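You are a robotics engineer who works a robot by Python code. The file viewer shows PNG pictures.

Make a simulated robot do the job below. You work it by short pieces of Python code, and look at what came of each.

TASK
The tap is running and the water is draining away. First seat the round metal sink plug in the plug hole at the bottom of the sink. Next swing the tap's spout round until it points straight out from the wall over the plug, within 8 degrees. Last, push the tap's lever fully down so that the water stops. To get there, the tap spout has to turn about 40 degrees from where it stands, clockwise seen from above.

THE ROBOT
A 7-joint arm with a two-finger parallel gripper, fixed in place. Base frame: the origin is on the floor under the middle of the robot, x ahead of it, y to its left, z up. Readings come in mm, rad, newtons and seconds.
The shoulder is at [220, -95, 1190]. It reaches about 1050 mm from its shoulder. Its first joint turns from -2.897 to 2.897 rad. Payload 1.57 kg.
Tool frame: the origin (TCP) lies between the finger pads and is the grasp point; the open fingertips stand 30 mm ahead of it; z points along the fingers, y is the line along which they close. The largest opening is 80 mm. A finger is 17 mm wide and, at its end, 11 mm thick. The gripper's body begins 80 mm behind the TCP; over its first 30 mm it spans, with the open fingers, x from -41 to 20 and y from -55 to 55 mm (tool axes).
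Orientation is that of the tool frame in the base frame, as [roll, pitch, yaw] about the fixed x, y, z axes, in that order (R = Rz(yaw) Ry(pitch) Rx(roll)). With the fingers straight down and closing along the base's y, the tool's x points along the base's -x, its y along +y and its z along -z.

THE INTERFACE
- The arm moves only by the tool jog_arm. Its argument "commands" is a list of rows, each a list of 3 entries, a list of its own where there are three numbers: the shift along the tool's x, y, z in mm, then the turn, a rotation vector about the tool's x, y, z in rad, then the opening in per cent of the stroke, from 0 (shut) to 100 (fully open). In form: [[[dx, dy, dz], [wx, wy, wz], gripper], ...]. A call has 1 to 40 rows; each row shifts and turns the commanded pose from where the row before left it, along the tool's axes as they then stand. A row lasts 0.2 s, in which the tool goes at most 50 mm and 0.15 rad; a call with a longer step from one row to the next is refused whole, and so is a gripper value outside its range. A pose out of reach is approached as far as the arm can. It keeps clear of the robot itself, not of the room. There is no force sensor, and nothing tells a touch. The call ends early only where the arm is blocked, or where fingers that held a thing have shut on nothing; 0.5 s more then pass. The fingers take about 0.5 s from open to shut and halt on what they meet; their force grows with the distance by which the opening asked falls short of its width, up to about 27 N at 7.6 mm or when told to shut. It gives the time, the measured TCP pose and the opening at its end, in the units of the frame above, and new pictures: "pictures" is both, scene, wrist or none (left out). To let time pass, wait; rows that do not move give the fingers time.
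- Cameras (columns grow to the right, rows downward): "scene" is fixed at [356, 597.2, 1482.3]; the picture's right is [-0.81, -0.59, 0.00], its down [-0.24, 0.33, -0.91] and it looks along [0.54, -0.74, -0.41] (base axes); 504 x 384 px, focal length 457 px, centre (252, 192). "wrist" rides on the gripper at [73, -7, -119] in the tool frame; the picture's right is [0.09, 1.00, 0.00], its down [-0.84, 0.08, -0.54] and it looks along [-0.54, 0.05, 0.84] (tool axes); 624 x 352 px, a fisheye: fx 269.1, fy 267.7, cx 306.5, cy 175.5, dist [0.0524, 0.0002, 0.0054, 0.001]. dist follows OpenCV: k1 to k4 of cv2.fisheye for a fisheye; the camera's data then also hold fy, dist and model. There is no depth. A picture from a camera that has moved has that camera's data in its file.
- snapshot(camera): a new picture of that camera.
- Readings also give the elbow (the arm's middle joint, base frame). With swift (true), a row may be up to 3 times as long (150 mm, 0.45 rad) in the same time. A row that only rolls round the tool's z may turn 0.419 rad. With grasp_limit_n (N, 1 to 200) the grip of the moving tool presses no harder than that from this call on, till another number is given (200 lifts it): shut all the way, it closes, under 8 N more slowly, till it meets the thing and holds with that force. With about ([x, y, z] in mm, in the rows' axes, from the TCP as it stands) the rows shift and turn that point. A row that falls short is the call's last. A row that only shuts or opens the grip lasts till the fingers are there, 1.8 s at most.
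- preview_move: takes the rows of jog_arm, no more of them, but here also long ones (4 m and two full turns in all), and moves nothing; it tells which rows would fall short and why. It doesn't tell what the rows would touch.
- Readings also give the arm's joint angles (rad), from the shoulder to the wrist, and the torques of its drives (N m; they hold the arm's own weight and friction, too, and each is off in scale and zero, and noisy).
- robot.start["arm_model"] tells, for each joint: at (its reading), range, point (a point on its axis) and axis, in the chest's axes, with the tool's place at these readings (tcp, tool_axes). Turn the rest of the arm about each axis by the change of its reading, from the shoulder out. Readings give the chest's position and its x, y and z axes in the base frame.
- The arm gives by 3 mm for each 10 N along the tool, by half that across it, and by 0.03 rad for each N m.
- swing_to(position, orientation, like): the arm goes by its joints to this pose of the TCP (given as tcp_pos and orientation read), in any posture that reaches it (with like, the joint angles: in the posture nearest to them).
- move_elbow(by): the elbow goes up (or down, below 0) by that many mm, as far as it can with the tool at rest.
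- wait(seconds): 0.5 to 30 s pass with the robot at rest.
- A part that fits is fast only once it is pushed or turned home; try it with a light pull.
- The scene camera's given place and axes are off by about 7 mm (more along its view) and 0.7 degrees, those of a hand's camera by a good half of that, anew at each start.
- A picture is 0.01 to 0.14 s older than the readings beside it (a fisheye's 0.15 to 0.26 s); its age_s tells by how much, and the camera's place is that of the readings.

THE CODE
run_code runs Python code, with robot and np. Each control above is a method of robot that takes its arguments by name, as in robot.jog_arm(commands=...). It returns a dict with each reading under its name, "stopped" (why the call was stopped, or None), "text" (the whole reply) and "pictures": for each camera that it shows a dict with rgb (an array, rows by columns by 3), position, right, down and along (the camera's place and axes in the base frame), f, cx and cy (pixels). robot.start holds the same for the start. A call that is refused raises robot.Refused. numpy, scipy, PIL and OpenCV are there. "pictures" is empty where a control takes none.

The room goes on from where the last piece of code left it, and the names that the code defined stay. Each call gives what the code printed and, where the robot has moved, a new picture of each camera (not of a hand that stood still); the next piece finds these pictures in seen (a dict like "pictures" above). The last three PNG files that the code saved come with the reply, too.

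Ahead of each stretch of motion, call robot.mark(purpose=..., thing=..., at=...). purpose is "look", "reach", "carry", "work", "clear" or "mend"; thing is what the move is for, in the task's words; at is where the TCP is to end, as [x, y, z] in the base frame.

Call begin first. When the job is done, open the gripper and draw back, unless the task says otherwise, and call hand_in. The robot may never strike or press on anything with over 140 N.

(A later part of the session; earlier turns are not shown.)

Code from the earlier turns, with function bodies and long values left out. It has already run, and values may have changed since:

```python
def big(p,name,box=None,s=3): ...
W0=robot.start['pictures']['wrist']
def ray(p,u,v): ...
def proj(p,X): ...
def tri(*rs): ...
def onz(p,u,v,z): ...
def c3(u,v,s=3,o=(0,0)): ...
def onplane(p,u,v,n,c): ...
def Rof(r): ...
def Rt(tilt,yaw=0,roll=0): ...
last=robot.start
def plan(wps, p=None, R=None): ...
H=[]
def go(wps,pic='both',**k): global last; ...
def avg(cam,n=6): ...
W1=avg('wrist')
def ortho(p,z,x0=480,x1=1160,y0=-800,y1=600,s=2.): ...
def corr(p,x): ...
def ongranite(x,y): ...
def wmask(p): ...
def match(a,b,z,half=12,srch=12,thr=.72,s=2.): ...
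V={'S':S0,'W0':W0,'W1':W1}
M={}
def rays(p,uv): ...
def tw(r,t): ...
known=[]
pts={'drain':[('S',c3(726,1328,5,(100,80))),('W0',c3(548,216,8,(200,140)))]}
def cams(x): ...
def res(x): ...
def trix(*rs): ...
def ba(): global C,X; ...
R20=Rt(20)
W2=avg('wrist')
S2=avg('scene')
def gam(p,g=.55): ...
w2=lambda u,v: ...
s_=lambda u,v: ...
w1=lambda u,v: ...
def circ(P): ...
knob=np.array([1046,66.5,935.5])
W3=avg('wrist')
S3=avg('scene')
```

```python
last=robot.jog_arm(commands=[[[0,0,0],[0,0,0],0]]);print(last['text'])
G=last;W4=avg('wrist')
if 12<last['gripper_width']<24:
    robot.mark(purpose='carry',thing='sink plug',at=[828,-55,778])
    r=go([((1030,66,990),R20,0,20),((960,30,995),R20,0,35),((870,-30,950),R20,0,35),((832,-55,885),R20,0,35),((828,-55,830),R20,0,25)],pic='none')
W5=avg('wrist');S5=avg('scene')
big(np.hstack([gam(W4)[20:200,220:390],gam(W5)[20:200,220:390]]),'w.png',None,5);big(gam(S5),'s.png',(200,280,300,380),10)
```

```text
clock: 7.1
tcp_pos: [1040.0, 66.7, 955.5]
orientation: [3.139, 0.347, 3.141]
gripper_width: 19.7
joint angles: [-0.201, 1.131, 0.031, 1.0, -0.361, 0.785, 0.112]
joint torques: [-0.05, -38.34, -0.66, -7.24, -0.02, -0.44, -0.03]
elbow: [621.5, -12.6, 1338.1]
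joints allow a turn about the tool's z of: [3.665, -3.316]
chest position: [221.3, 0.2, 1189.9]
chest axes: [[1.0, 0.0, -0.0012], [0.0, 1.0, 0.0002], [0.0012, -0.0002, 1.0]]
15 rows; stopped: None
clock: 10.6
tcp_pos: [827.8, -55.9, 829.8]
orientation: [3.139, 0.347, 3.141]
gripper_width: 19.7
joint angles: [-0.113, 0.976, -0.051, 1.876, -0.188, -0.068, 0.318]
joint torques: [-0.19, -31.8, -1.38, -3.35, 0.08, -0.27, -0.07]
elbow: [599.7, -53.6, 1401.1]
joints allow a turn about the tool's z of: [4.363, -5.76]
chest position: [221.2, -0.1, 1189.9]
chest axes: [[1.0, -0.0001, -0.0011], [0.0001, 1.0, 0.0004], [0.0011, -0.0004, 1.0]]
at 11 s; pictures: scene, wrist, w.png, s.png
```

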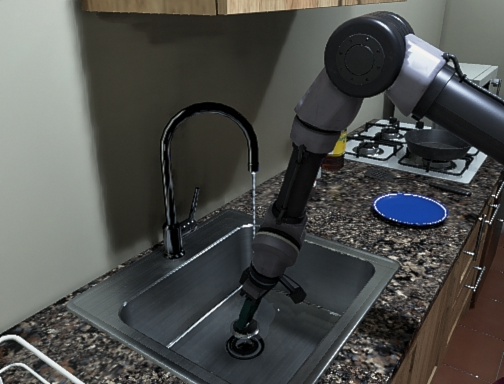

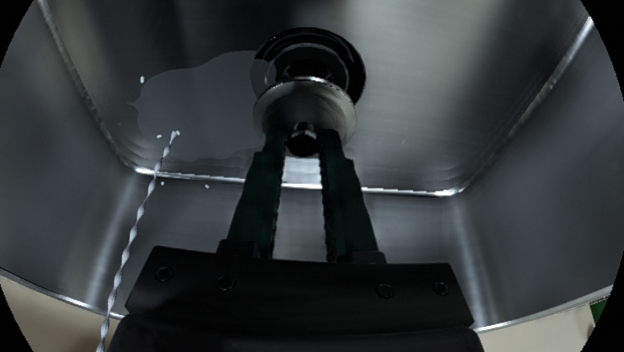

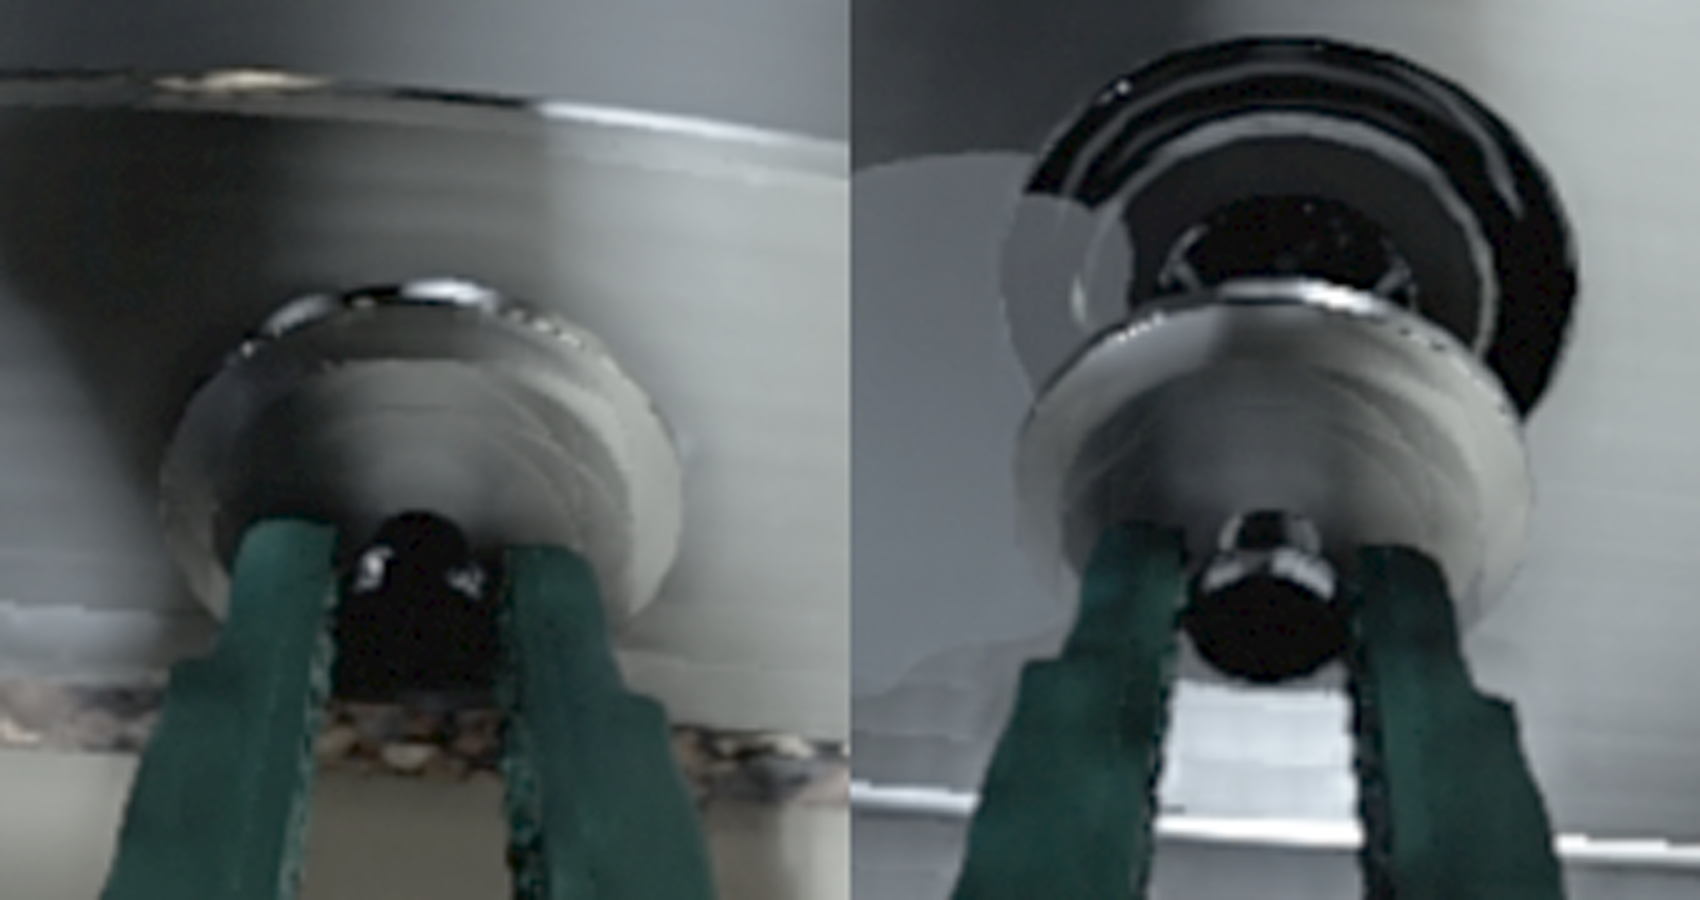

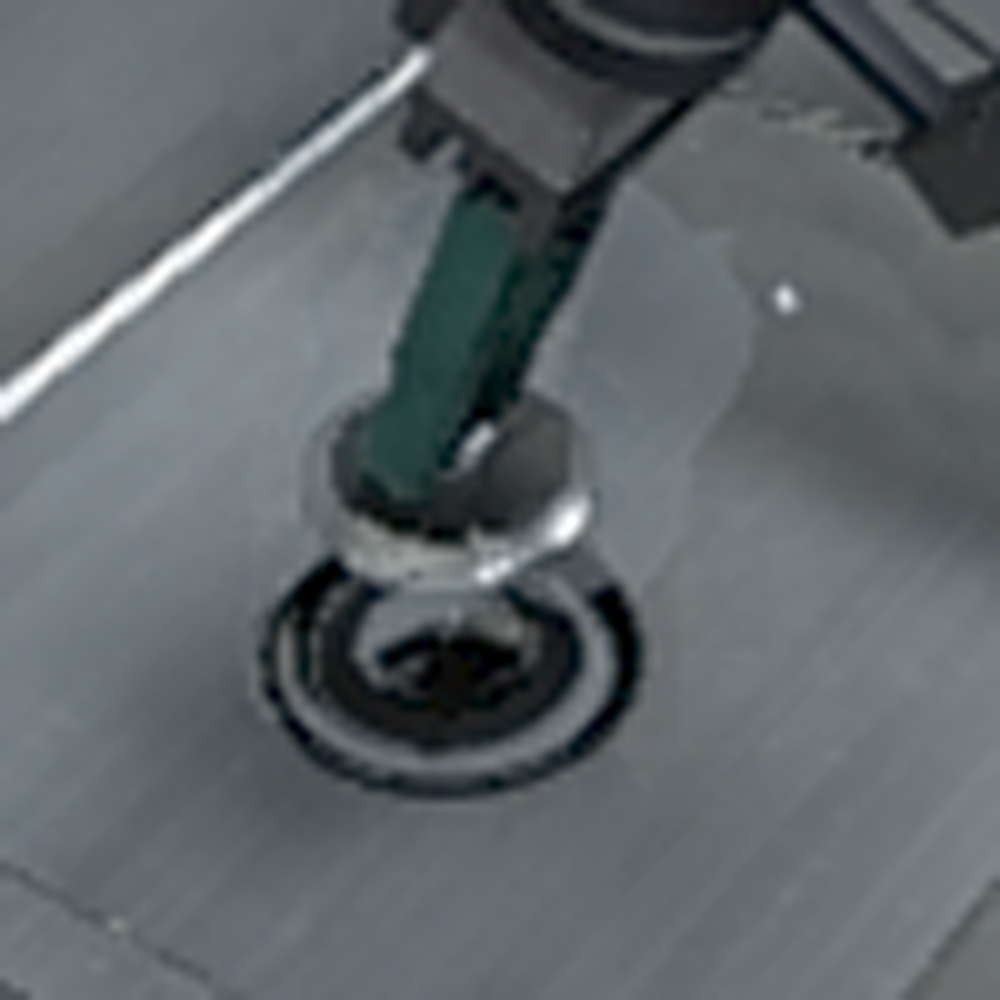

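```python
C5=corr(W5,X[6:12]);C4=corr(W4,X[6:12])
f5=lambda u,v,z:onz(C5,*c3(u-850,v,5,(220,20)),z)
for z in (732,736,740,744):
    print(z,circ([f5(u,v,z) for u,v in [(1030,385),(1000,270),(1025,185),(1100,90),(1200,45),(1290,36),(1400,58),(1500,125),(1560,205),(1580,280),(1565,360),(1530,420)]]),
      circ([onz(C['S'],*c3(u,v,10,(200,280)),z) for u,v in [(330,558),(270,620),(255,675),(290,750),(360,788),(440,800),(530,785),(605,738),(643,660),(620,590)]]),
      circ([onz(C['W0'],*c3(u,v,8,(200,140)),z) for u,v in [(434,210),(465,148),(545,120),(625,150),(663,222),(630,287),(555,313),(470,285)]]),
      'inner',circ([f5(u,v,z) for u,v in [(1125,215),(1190,158),(1280,136),(1380,155),(1450,215),(1480,300)]]))
rim=[(1017,470),(1035,400),(1110,325),(1200,287),(1280,278),(1380,298),(1470,350),(1520,420),(1533,490),(1510,580)]
print('plug at grasp',circ([onz(C4,*c3(u-850,v,5,(220,20)),915) for u,v in rim]))
z=915+W5['position'][2]-W4['position'][2]
print('plug now',z,circ([f5(u,v,z) for u,v in rim]))
```

```text
732 (array([841.6, -55.1]), np.float64(47.1), np.float64(0.41)) (array([841.1, -61.5]), np.float64(44.4), np.float64(0.63)) (array([841.6, -56.4]), np.float64(45.5), np.float64(0.54)) inner (array([841.1, -54.9]), np.float64(30.7), np.float64(0.13))
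736 (array([839. , -55.2]), np.float64(46.1), np.float64(0.38)) (array([838.5, -58.1]), np.float64(44.2), np.float64(0.63)) (array([839.1, -55.9]), np.float64(45.3), np.float64(0.54)) inner (array([838.4, -55. ]), np.float64(30.0), np.float64(0.16))
740 (array([836.4, -55.4]), np.float64(45.1), np.float64(0.38)) (array([836. , -54.6]), np.float64(44.0), np.float64(0.62)) (array([836.6, -55.5]), np.float64(45.0), np.float64(0.54)) inner (array([835.8, -55.2]), np.float64(29.3), np.float64(0.14))
744 (array([833.9, -55.5]), np.float64(44.1), np.float64(0.38)) (array([833.3, -51.1]), np.float64(43.7), np.float64(0.63)) (array([834.1, -55.1]), np.float64(44.8), np.float64(0.52)) inner (array([833.3, -55.3]), np.float64(28.7), np.float64(0.11))
plug at grasp (array([1045.5,   66. ]), np.float64(33.3), np.float64(0.34))
plug now 789.5 (array([833.9, -55.9]), np.float64(33.4), np.float64(0.36))
at 11 s; pictures: none, as the robot has not moved
```

```python
def rel(ds,g,pic='none',**k):
    global last
    R=Rof(last)
    last=robot.jog_arm(commands=[[(R.T@np.array(d,float)).tolist(),[0,0,0],g] for d in ds],pictures=pic,**k);H.append(last)
    print('stopped:',last['stopped'],last['tcp_pos'],last['orientation'],last['gripper_width'],last['joint torques'])
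robot.mark(purpose='carry',thing='sink plug',at=[830.4,-55.3,781])
rel([(2.6,.6,-20),(0,0,-14),(0,0,-8),(0,0,-5)],0)
W6=avg('wrist');S6=avg('scene');print(W6['position']-W5['position'])
big(np.hstack([gam(W5)[20:200,220:390],gam(W6)[20:200,220:390]]),'w.png',None,5);big(gam(S6),'s.png',(200,280,300,380),10)
```

```text
stopped: None [828.9, -53.6, 782.7] [3.139, 0.347, 3.141] 19.7 [-0.34, -32.49, -2.0, -2.91, 0.12, -0.42, -0.02]
[  3.3   0.9 -46.9]
at 16 s; pictures: scene, wrist, w.png, s.png
```

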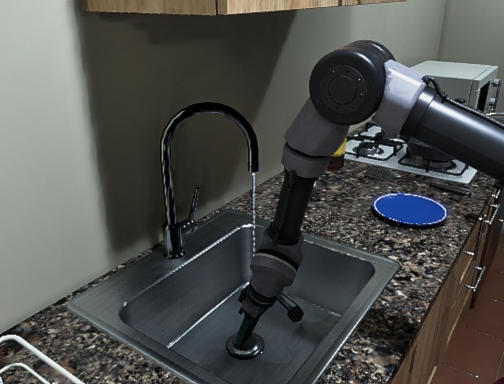

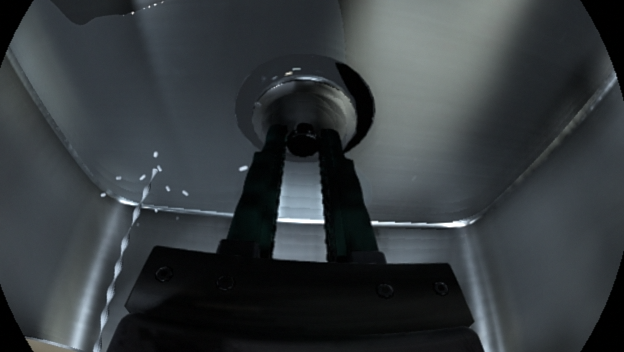

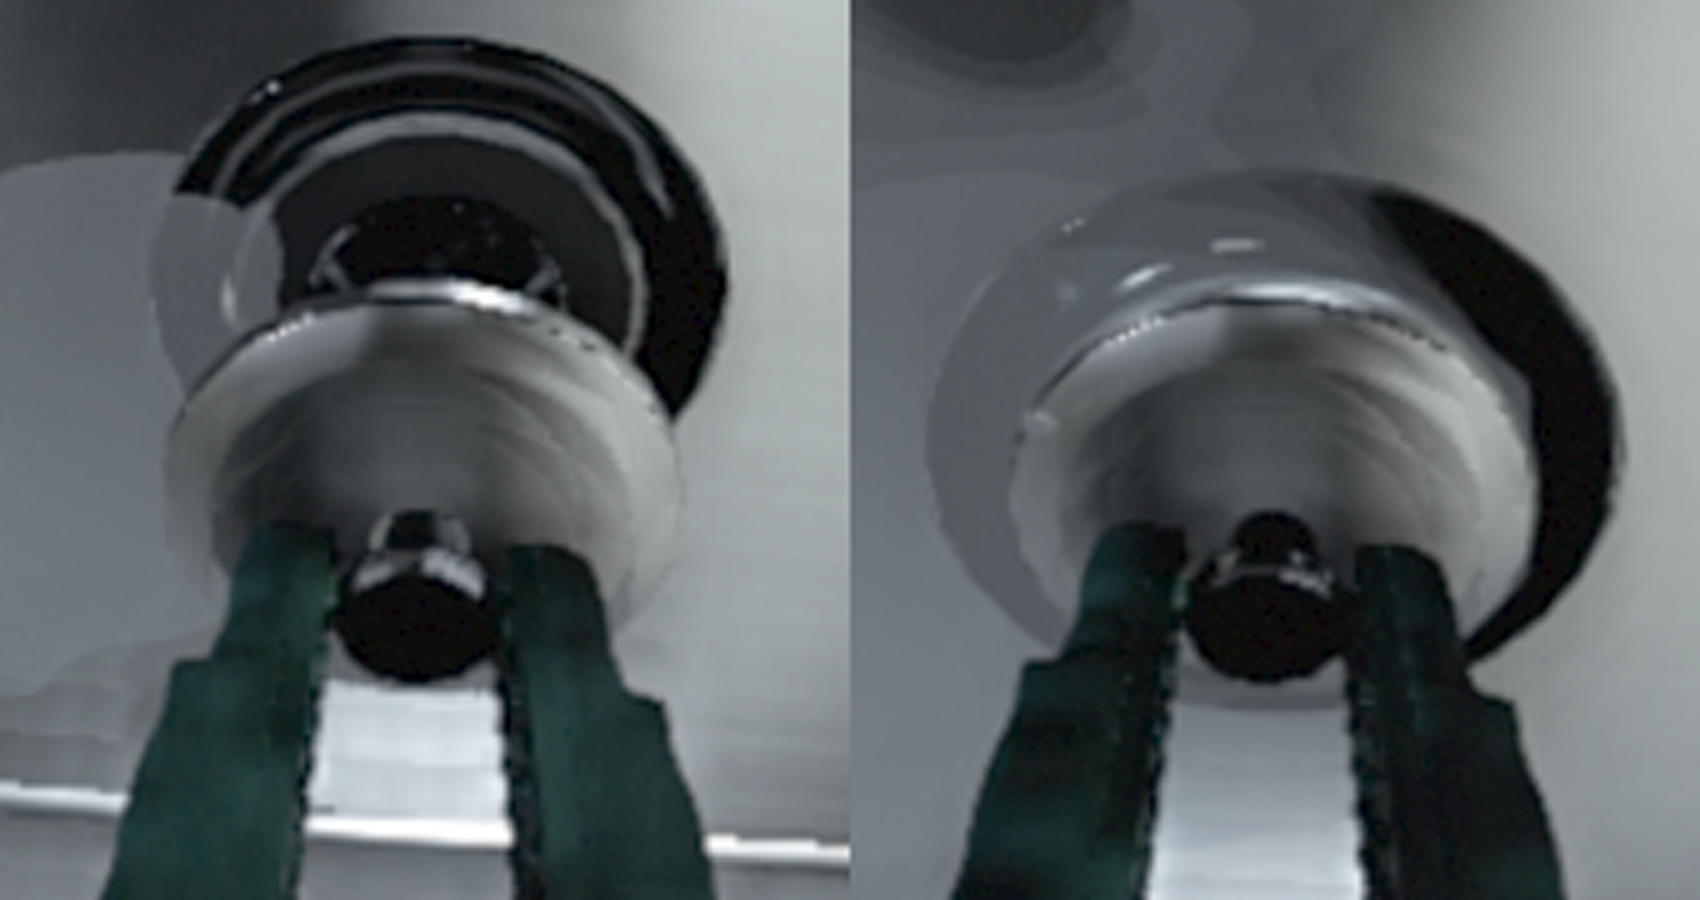

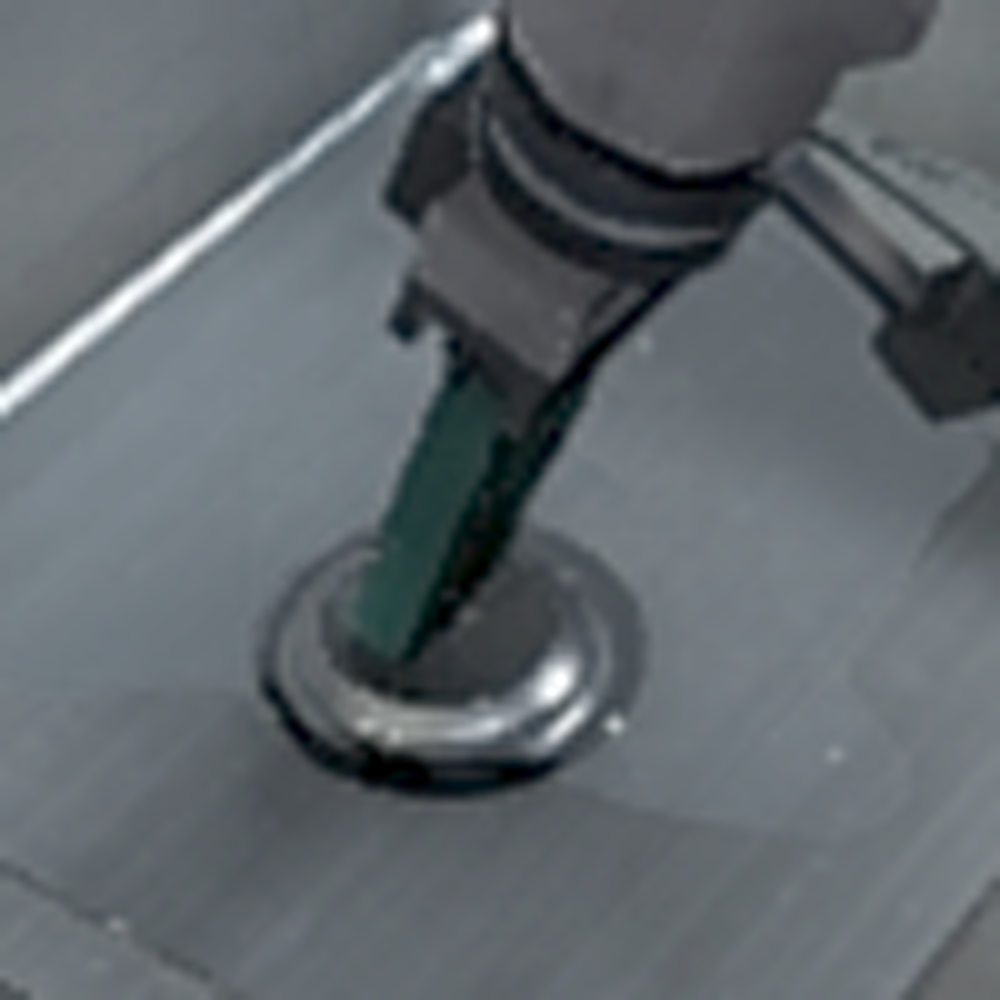

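```python
robot.mark(purpose='work',thing='sink plug',at=[830.4,-55.3,777])
rel([(0,0,-3),(0,0,-2.5)],0,pic='both')
W7=last['pictures']['wrist'];S7=last['pictures']['scene'];print(W7['position']-W6['position'],last['clock'])
big(np.hstack([gam(W6)[20:200,220:390],gam(W7)[20:200,220:390]]),'w.png',None,5);big(gam(S7),'s.png',(200,280,300,380),10)
```

```text
stopped: None [830.9, -55.0, 782.2] [3.139, 0.352, -3.14] 19.7 [-0.51, -23.57, -1.49, -1.61, 0.06, 0.12, -0.03]
[-0.5  0.4 -0.7] 16.7
at 17 s; pictures: scene, wrist, w.png, s.png
```

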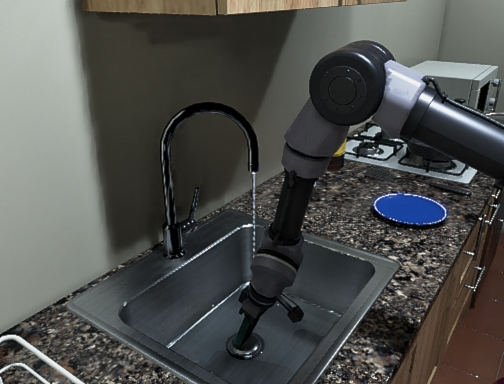

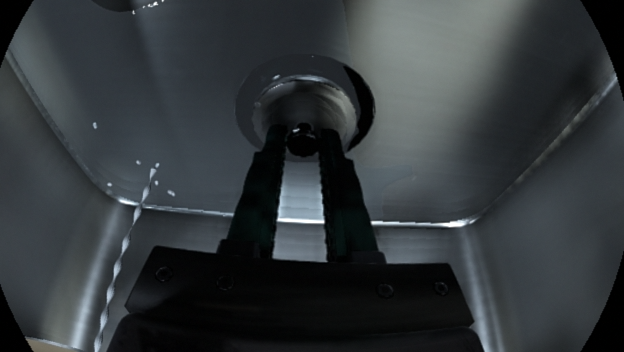

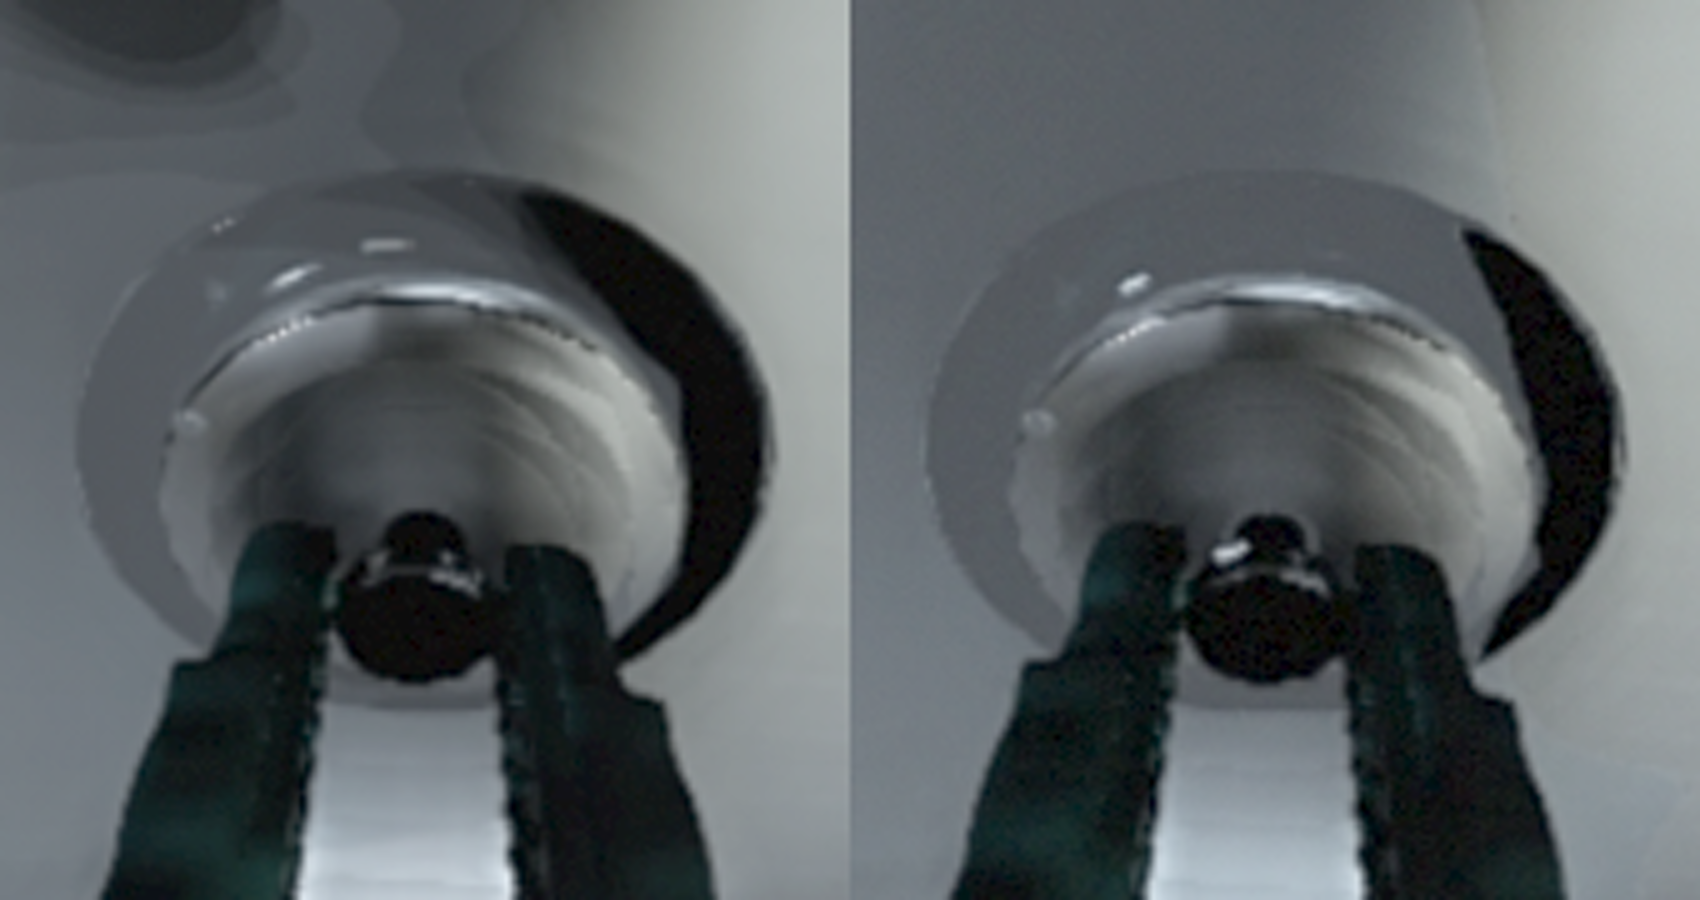

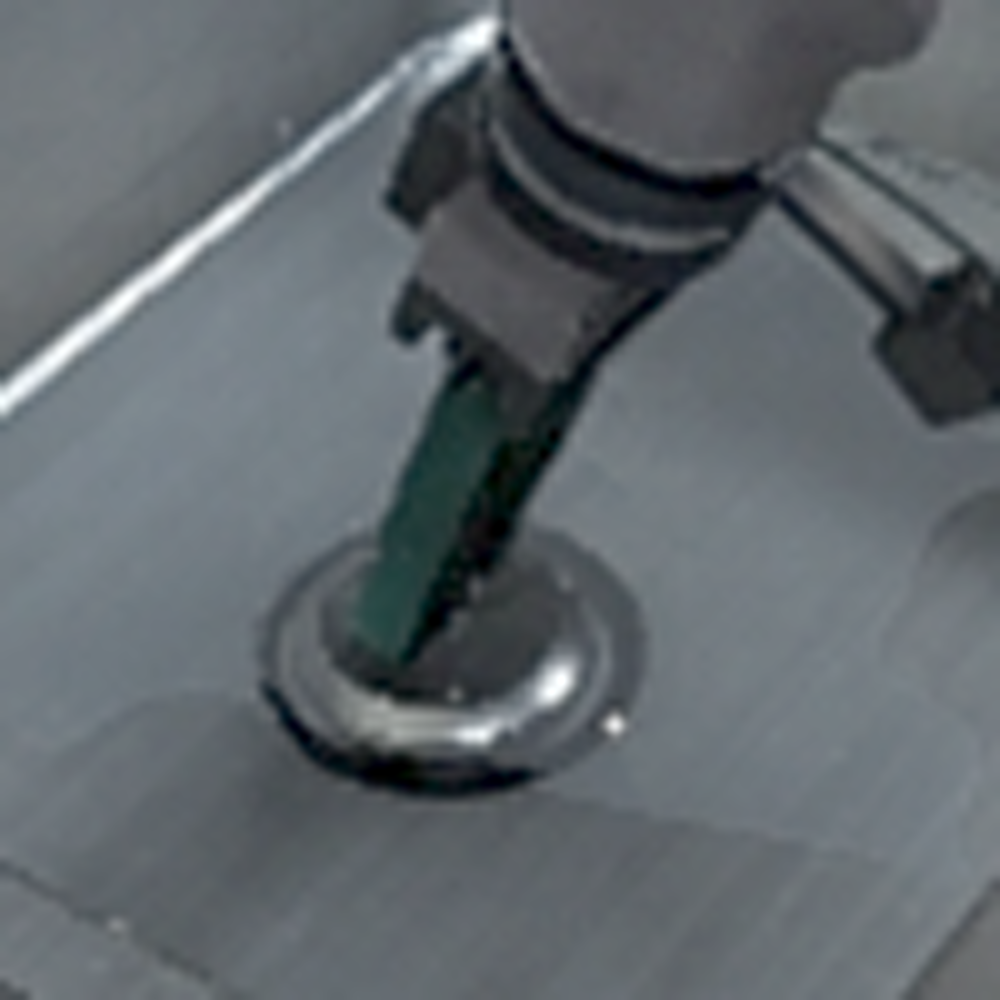

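```python
C7=corr(W7,X[6:12]);f7=lambda u,v,z:onz(C7,*c3(u-850,v,5,(220,20)),z)
print('flange',circ([f7(u,v,739.5) for u,v in [(1050,645),(960,550),(925,440),(960,315),(1060,225),(1180,178),(1290,170),(1420,205),(1540,290),(1610,390),(1626,460),(1590,565),(1490,655),(1265,710)]]))
print('plug',circ([f7(u,v,742) for u,v in rim]))
rel([(0,0,-3)],0,pic='both')
W8=last['pictures']['wrist'];print(W8['position']-W7['position'],last['clock'])
```

```text
flange (array([836.6, -55.4]), np.float64(45.0), np.float64(0.47))
plug (array([837.2, -54.6]), np.float64(33.5), np.float64(0.37))
stopped: None [831.2, -54.9, 782.2] [3.14, 0.354, -3.14] 19.7 [-0.69, -21.35, -0.98, -1.25, 0.03, 0.34, -0.04]
[-0.1  0.5 -0.6] 21.8
at 22 s; pictures: scene, wrist
```

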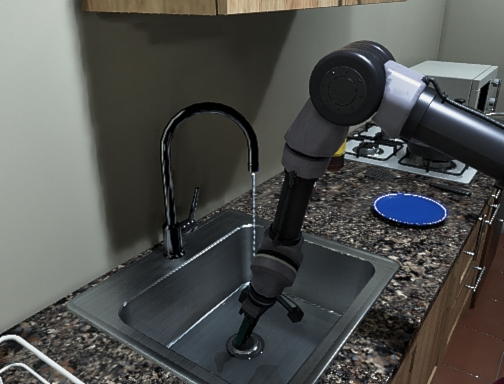

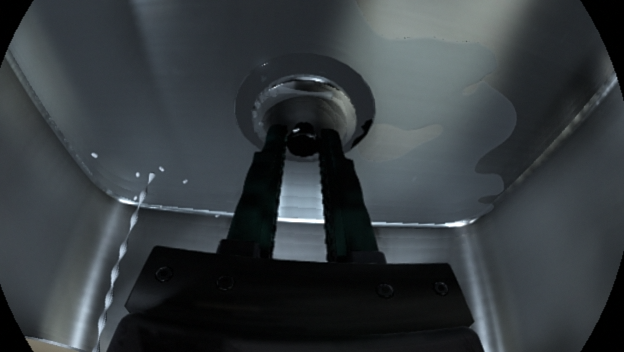

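```python
robot.mark(purpose='work',thing='sink plug',at=[830.4,-55.3,784])
rel([(0,0,6),(0,0,3.5)],0,pic='both')
W9=last['pictures']['wrist'];print(W9['position']-W6['position'],last['clock'])
big(np.hstack([gam(W8)[20:200,220:390],gam(W9)[20:200,220:390]]),'w.png',None,5)
```

```text
stopped: None [830.7, -55.2, 784.0] [3.139, 0.348, 3.14] 19.7 [-0.18, -31.77, -1.07, -3.76, -0.01, -0.33, -0.08]
[-0.9 -0.1  0.4] 23.7
at 24 s; pictures: scene, wrist, w.png
```

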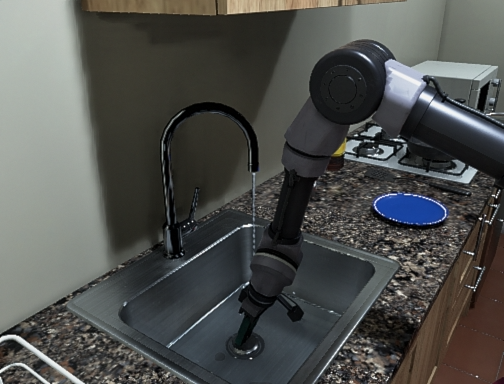

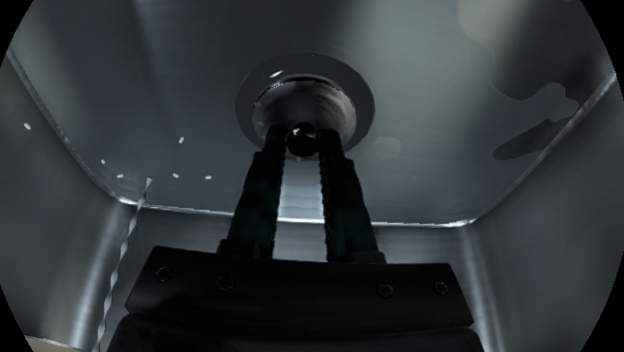

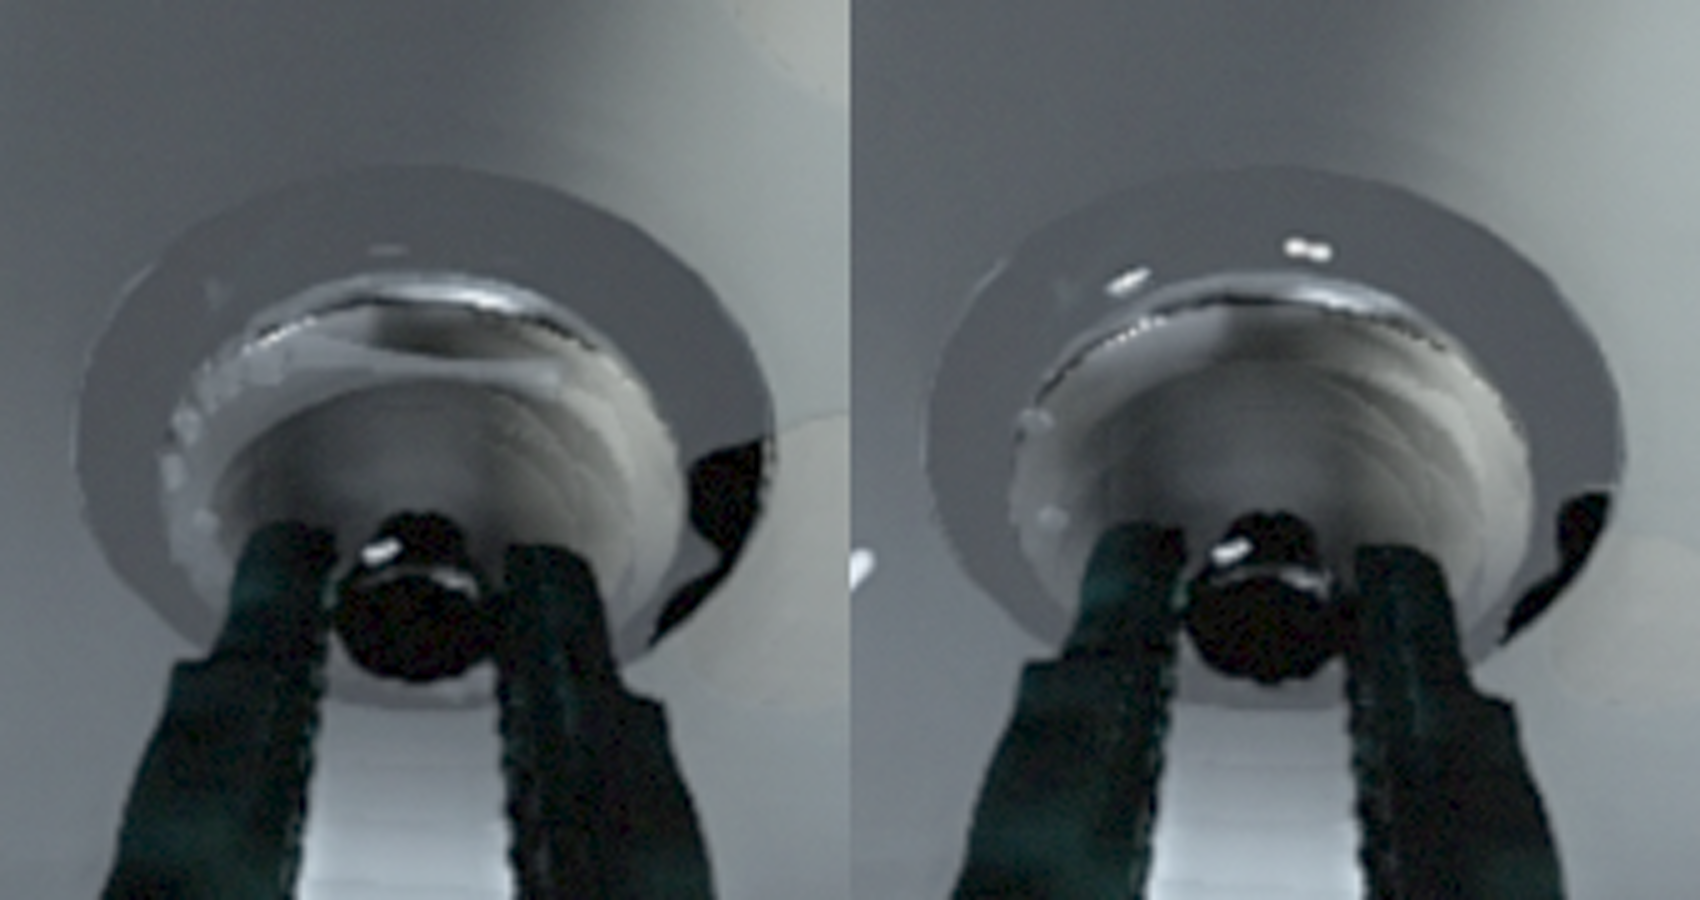

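```python
rel([(0,0,2)],0,pic='both')
W10=last['pictures']['wrist'];print(W10['position']-W6['position'],last['clock'])
big(np.hstack([gam(W9)[20:200,220:390],gam(W10)[20:200,220:390]]),'w.png',None,5)
```

```text
stopped: None [831.8, -56.4, 785.5] [3.139, 0.35, 3.14] 19.7 [-0.18, -32.5, -1.01, -3.3, 0.0, -0.34, -0.05]
[-0.8  0.6  3.5] 29.1
at 29 s; pictures: scene, wrist, w.png
```

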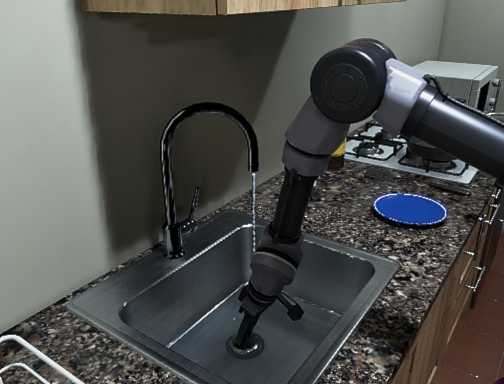

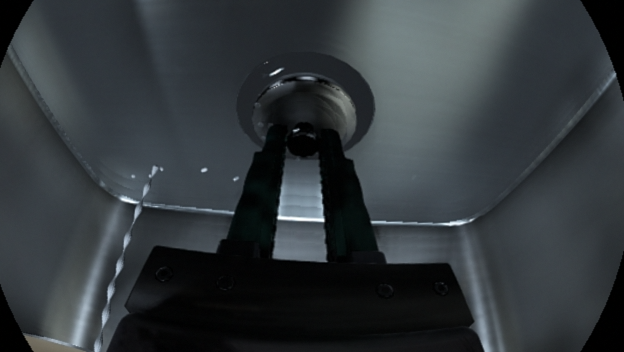

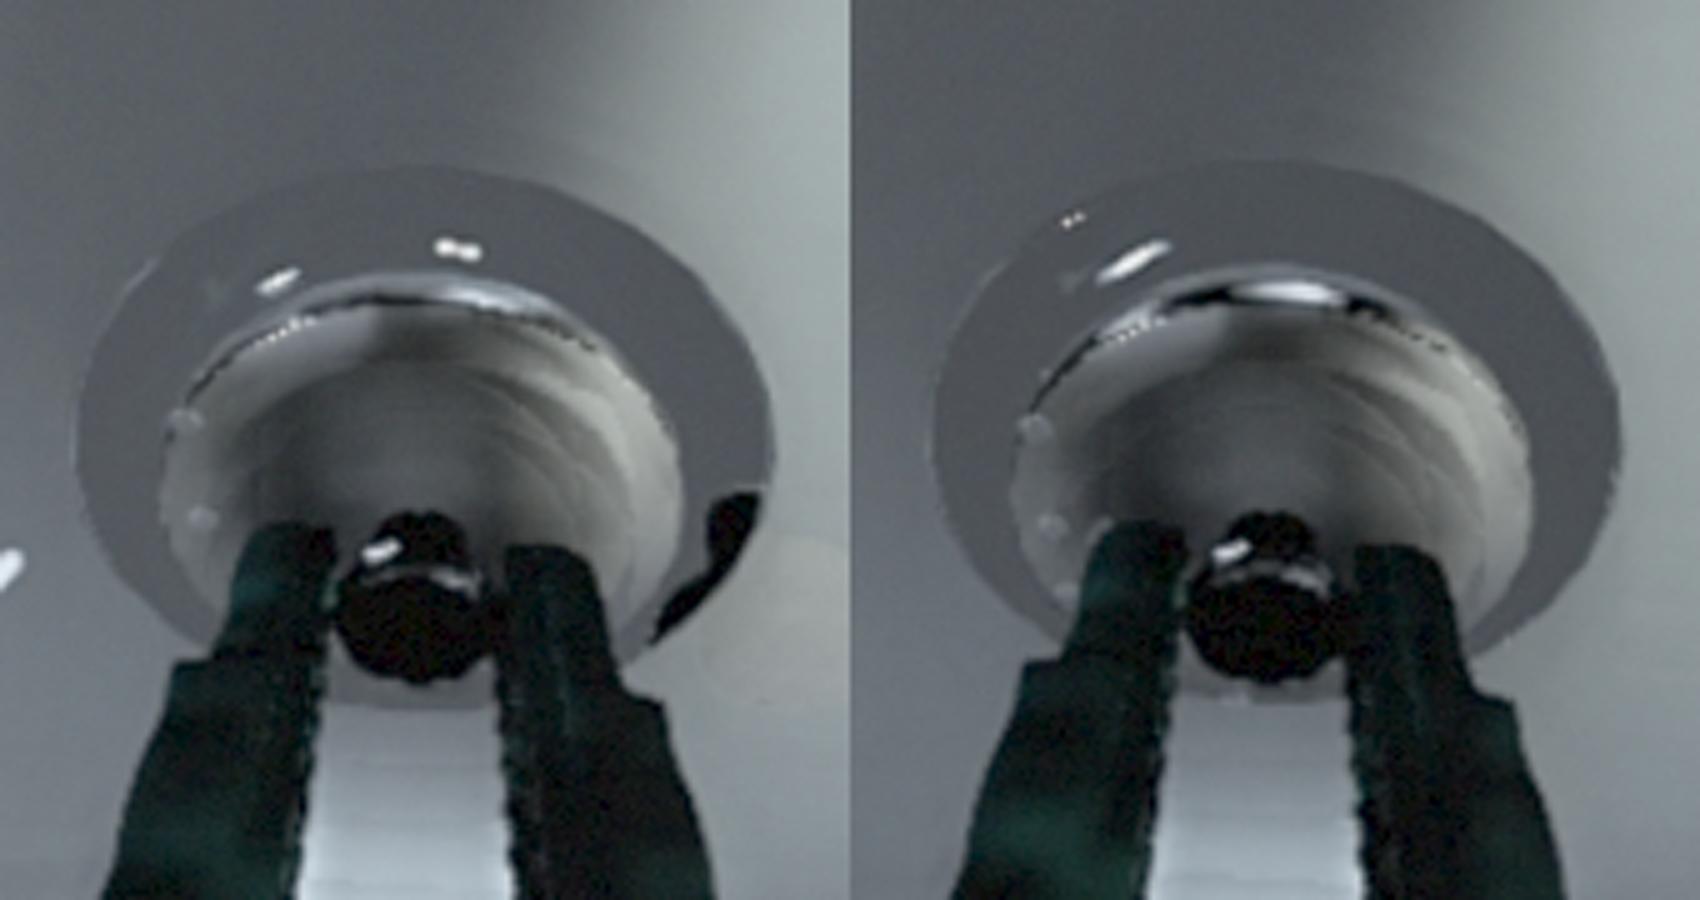

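```python
robot.mark(purpose='work',thing='sink plug',at=[830.4,-55.3,780])
rel([(0,0,8),(0,-.3,-7),(0,0,-5),(0,0,-5),(0,0,-4),(0,0,-4),(0,0,0)],0,pic='both')
W11=last['pictures']['wrist'];print(W11['position']-W6['position'],last['clock'])
big(np.hstack([gam(W8)[20:200,220:390],gam(W11)[20:200,220:390]]),'w.png',None,5)
```

```text
stopped: None [832.2, -55.6, 778.5] [3.14, 0.359, 3.141] 19.7 [-0.92, -17.81, 0.29, 0.94, 0.02, 1.25, -0.06]
[-0.8  0.1 -5.8] 30.8
at 31 s; pictures: scene, wrist, w.png
```

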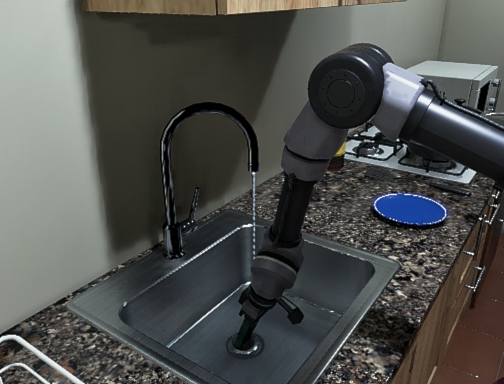

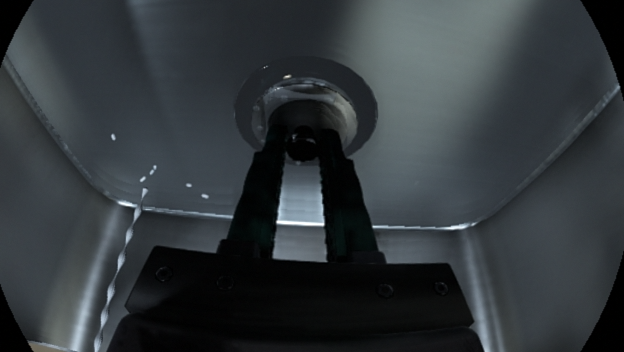

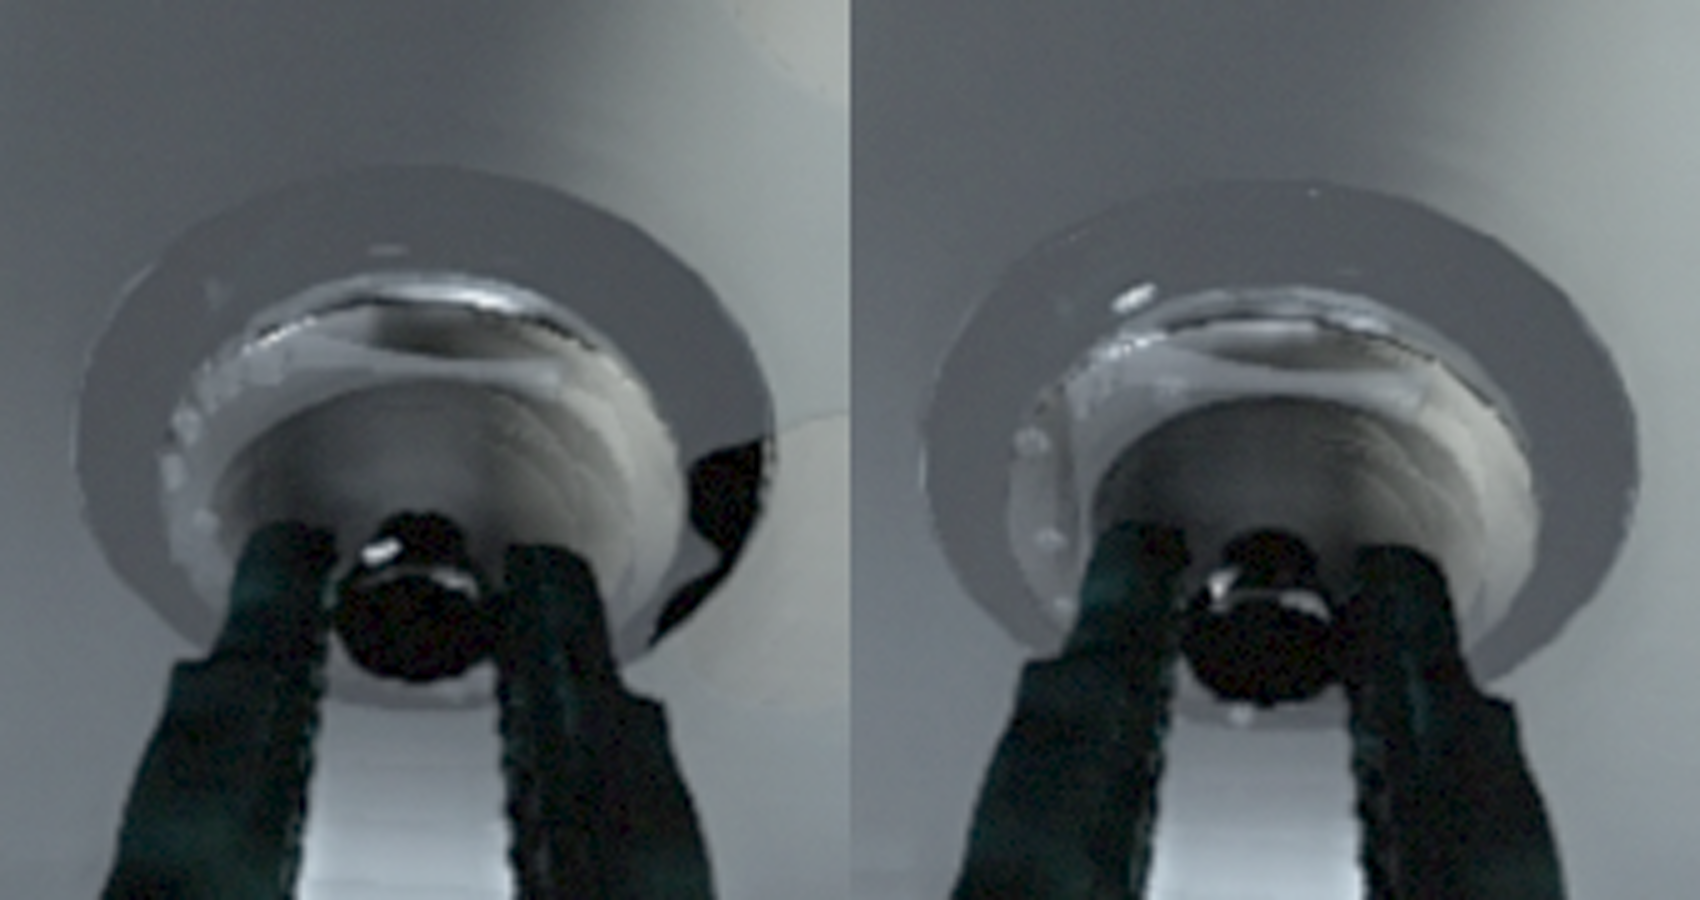

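```python
robot.mark(purpose='clear',thing='sink plug',at=[815,-70,900])
R=Rof(last)
rows=[[(R.T@[0,0,8.]).tolist(),[0,0,0],0],[[0,0,0],[0,0,0],55]]+[[(R.T@np.array(d,float)).tolist(),[0,0,0],g] for d,g in [((-3,0,25),55),((-6,-4,45),70),((-8,-10,45),70)]]
last=robot.jog_arm(commands=rows,pictures='both');H.append(last);print(last['text'])
big(gam(last['pictures']['scene']),'s.png',(200,280,300,380),8)
for z in (912,915):
    print(z,circ([onz(C['W2'],*c3(u,v),z) for u,v in [(438,215),(455,180),(495,166),(545,180),(585,215),(599,255),(588,292)]]),circ([onz(C['S'],*c3(u,v,8,(90,170)),z) for u,v in [(583,665),(600,700),(660,715),(720,705),(758,675),(750,640)]]))
print('outlet',tri(ray(C['S'],*c3(767,455,5,(100,80))),ray(C['W1'],*c3(104,548))))
print('wall',onz(C['S'],0,333,910),onz(C['S'],*c3(770,560),910),onz(C['W1'],*c3(0,424),910),onz(C['W1'],*c3(1500,520),910))
print('front edge',[onz(C['W0'],*c3(u,v),910) for u,v in [(300,203),(700,192),(1200,240),(1500,305)]])
print('cab',onplane(C['S'],83,11,[1,0,0],1107))
zc=onplane(C['S'],83,11,[1,0,0],1107)[2];print(onz(C['S'],226,14,zc))
big(gam(W2),'w.png',(0,40,220,220),6);big(gam(W3),'w2.png',(0,60,180,230),6)
```

```text
clock: 34.0
tcp_pos: [815.9, -69.2, 891.5]
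orientation: [-3.141, 0.349, -3.14]
gripper_width: 55.8
joint angles: [-0.077, 0.831, -0.031, 1.965, -0.208, -0.005, 0.267]
joint torques: [0.13, -29.68, -0.7, -3.96, -0.05, -0.32, -0.07]
elbow: [565.5, -70.1, 1452.2]
joints allow a turn about the tool's z of: [5.76, -5.934]
chest position: [221.5, 0.9, 1189.1]
chest axes: [[1.0, 0.0, -0.0011], [0.0, 1.0, 0.0005], [0.0011, -0.0005, 1.0]]
912 (array([1041.3,  -55.8]), np.float64(27.0), np.float64(0.2)) (array([1041.5,  -56.6]), np.float64(26.2), np.float64(0.48))
915 (array([1039.2,  -54. ]), np.float64(26.5), np.float64(0.23)) (array([1037.8,  -53.2]), np.float64(26.1), np.float64(0.51))
outlet (array([ 893.7, -174.6, 1115.2]), [0.1, 0.1])
wall [1111.5  322.6  910. ] [1108.3 -497.9  910. ] [1113.2 -715.7  910. ] [1110.9  488.2  910. ]
front edge [array([ 490.7, -448.7,  910. ]), array([ 488.9, -117.1,  910. ]), array([487.4, 228.6, 910. ]), array([488.4, 501.1, 910. ])]
cab [1107.    48.4 1447.1]
[ 811.8   10.4 1447.1]
at 35 s; pictures: scene, wrist, s.png, w.png, w2.png
```

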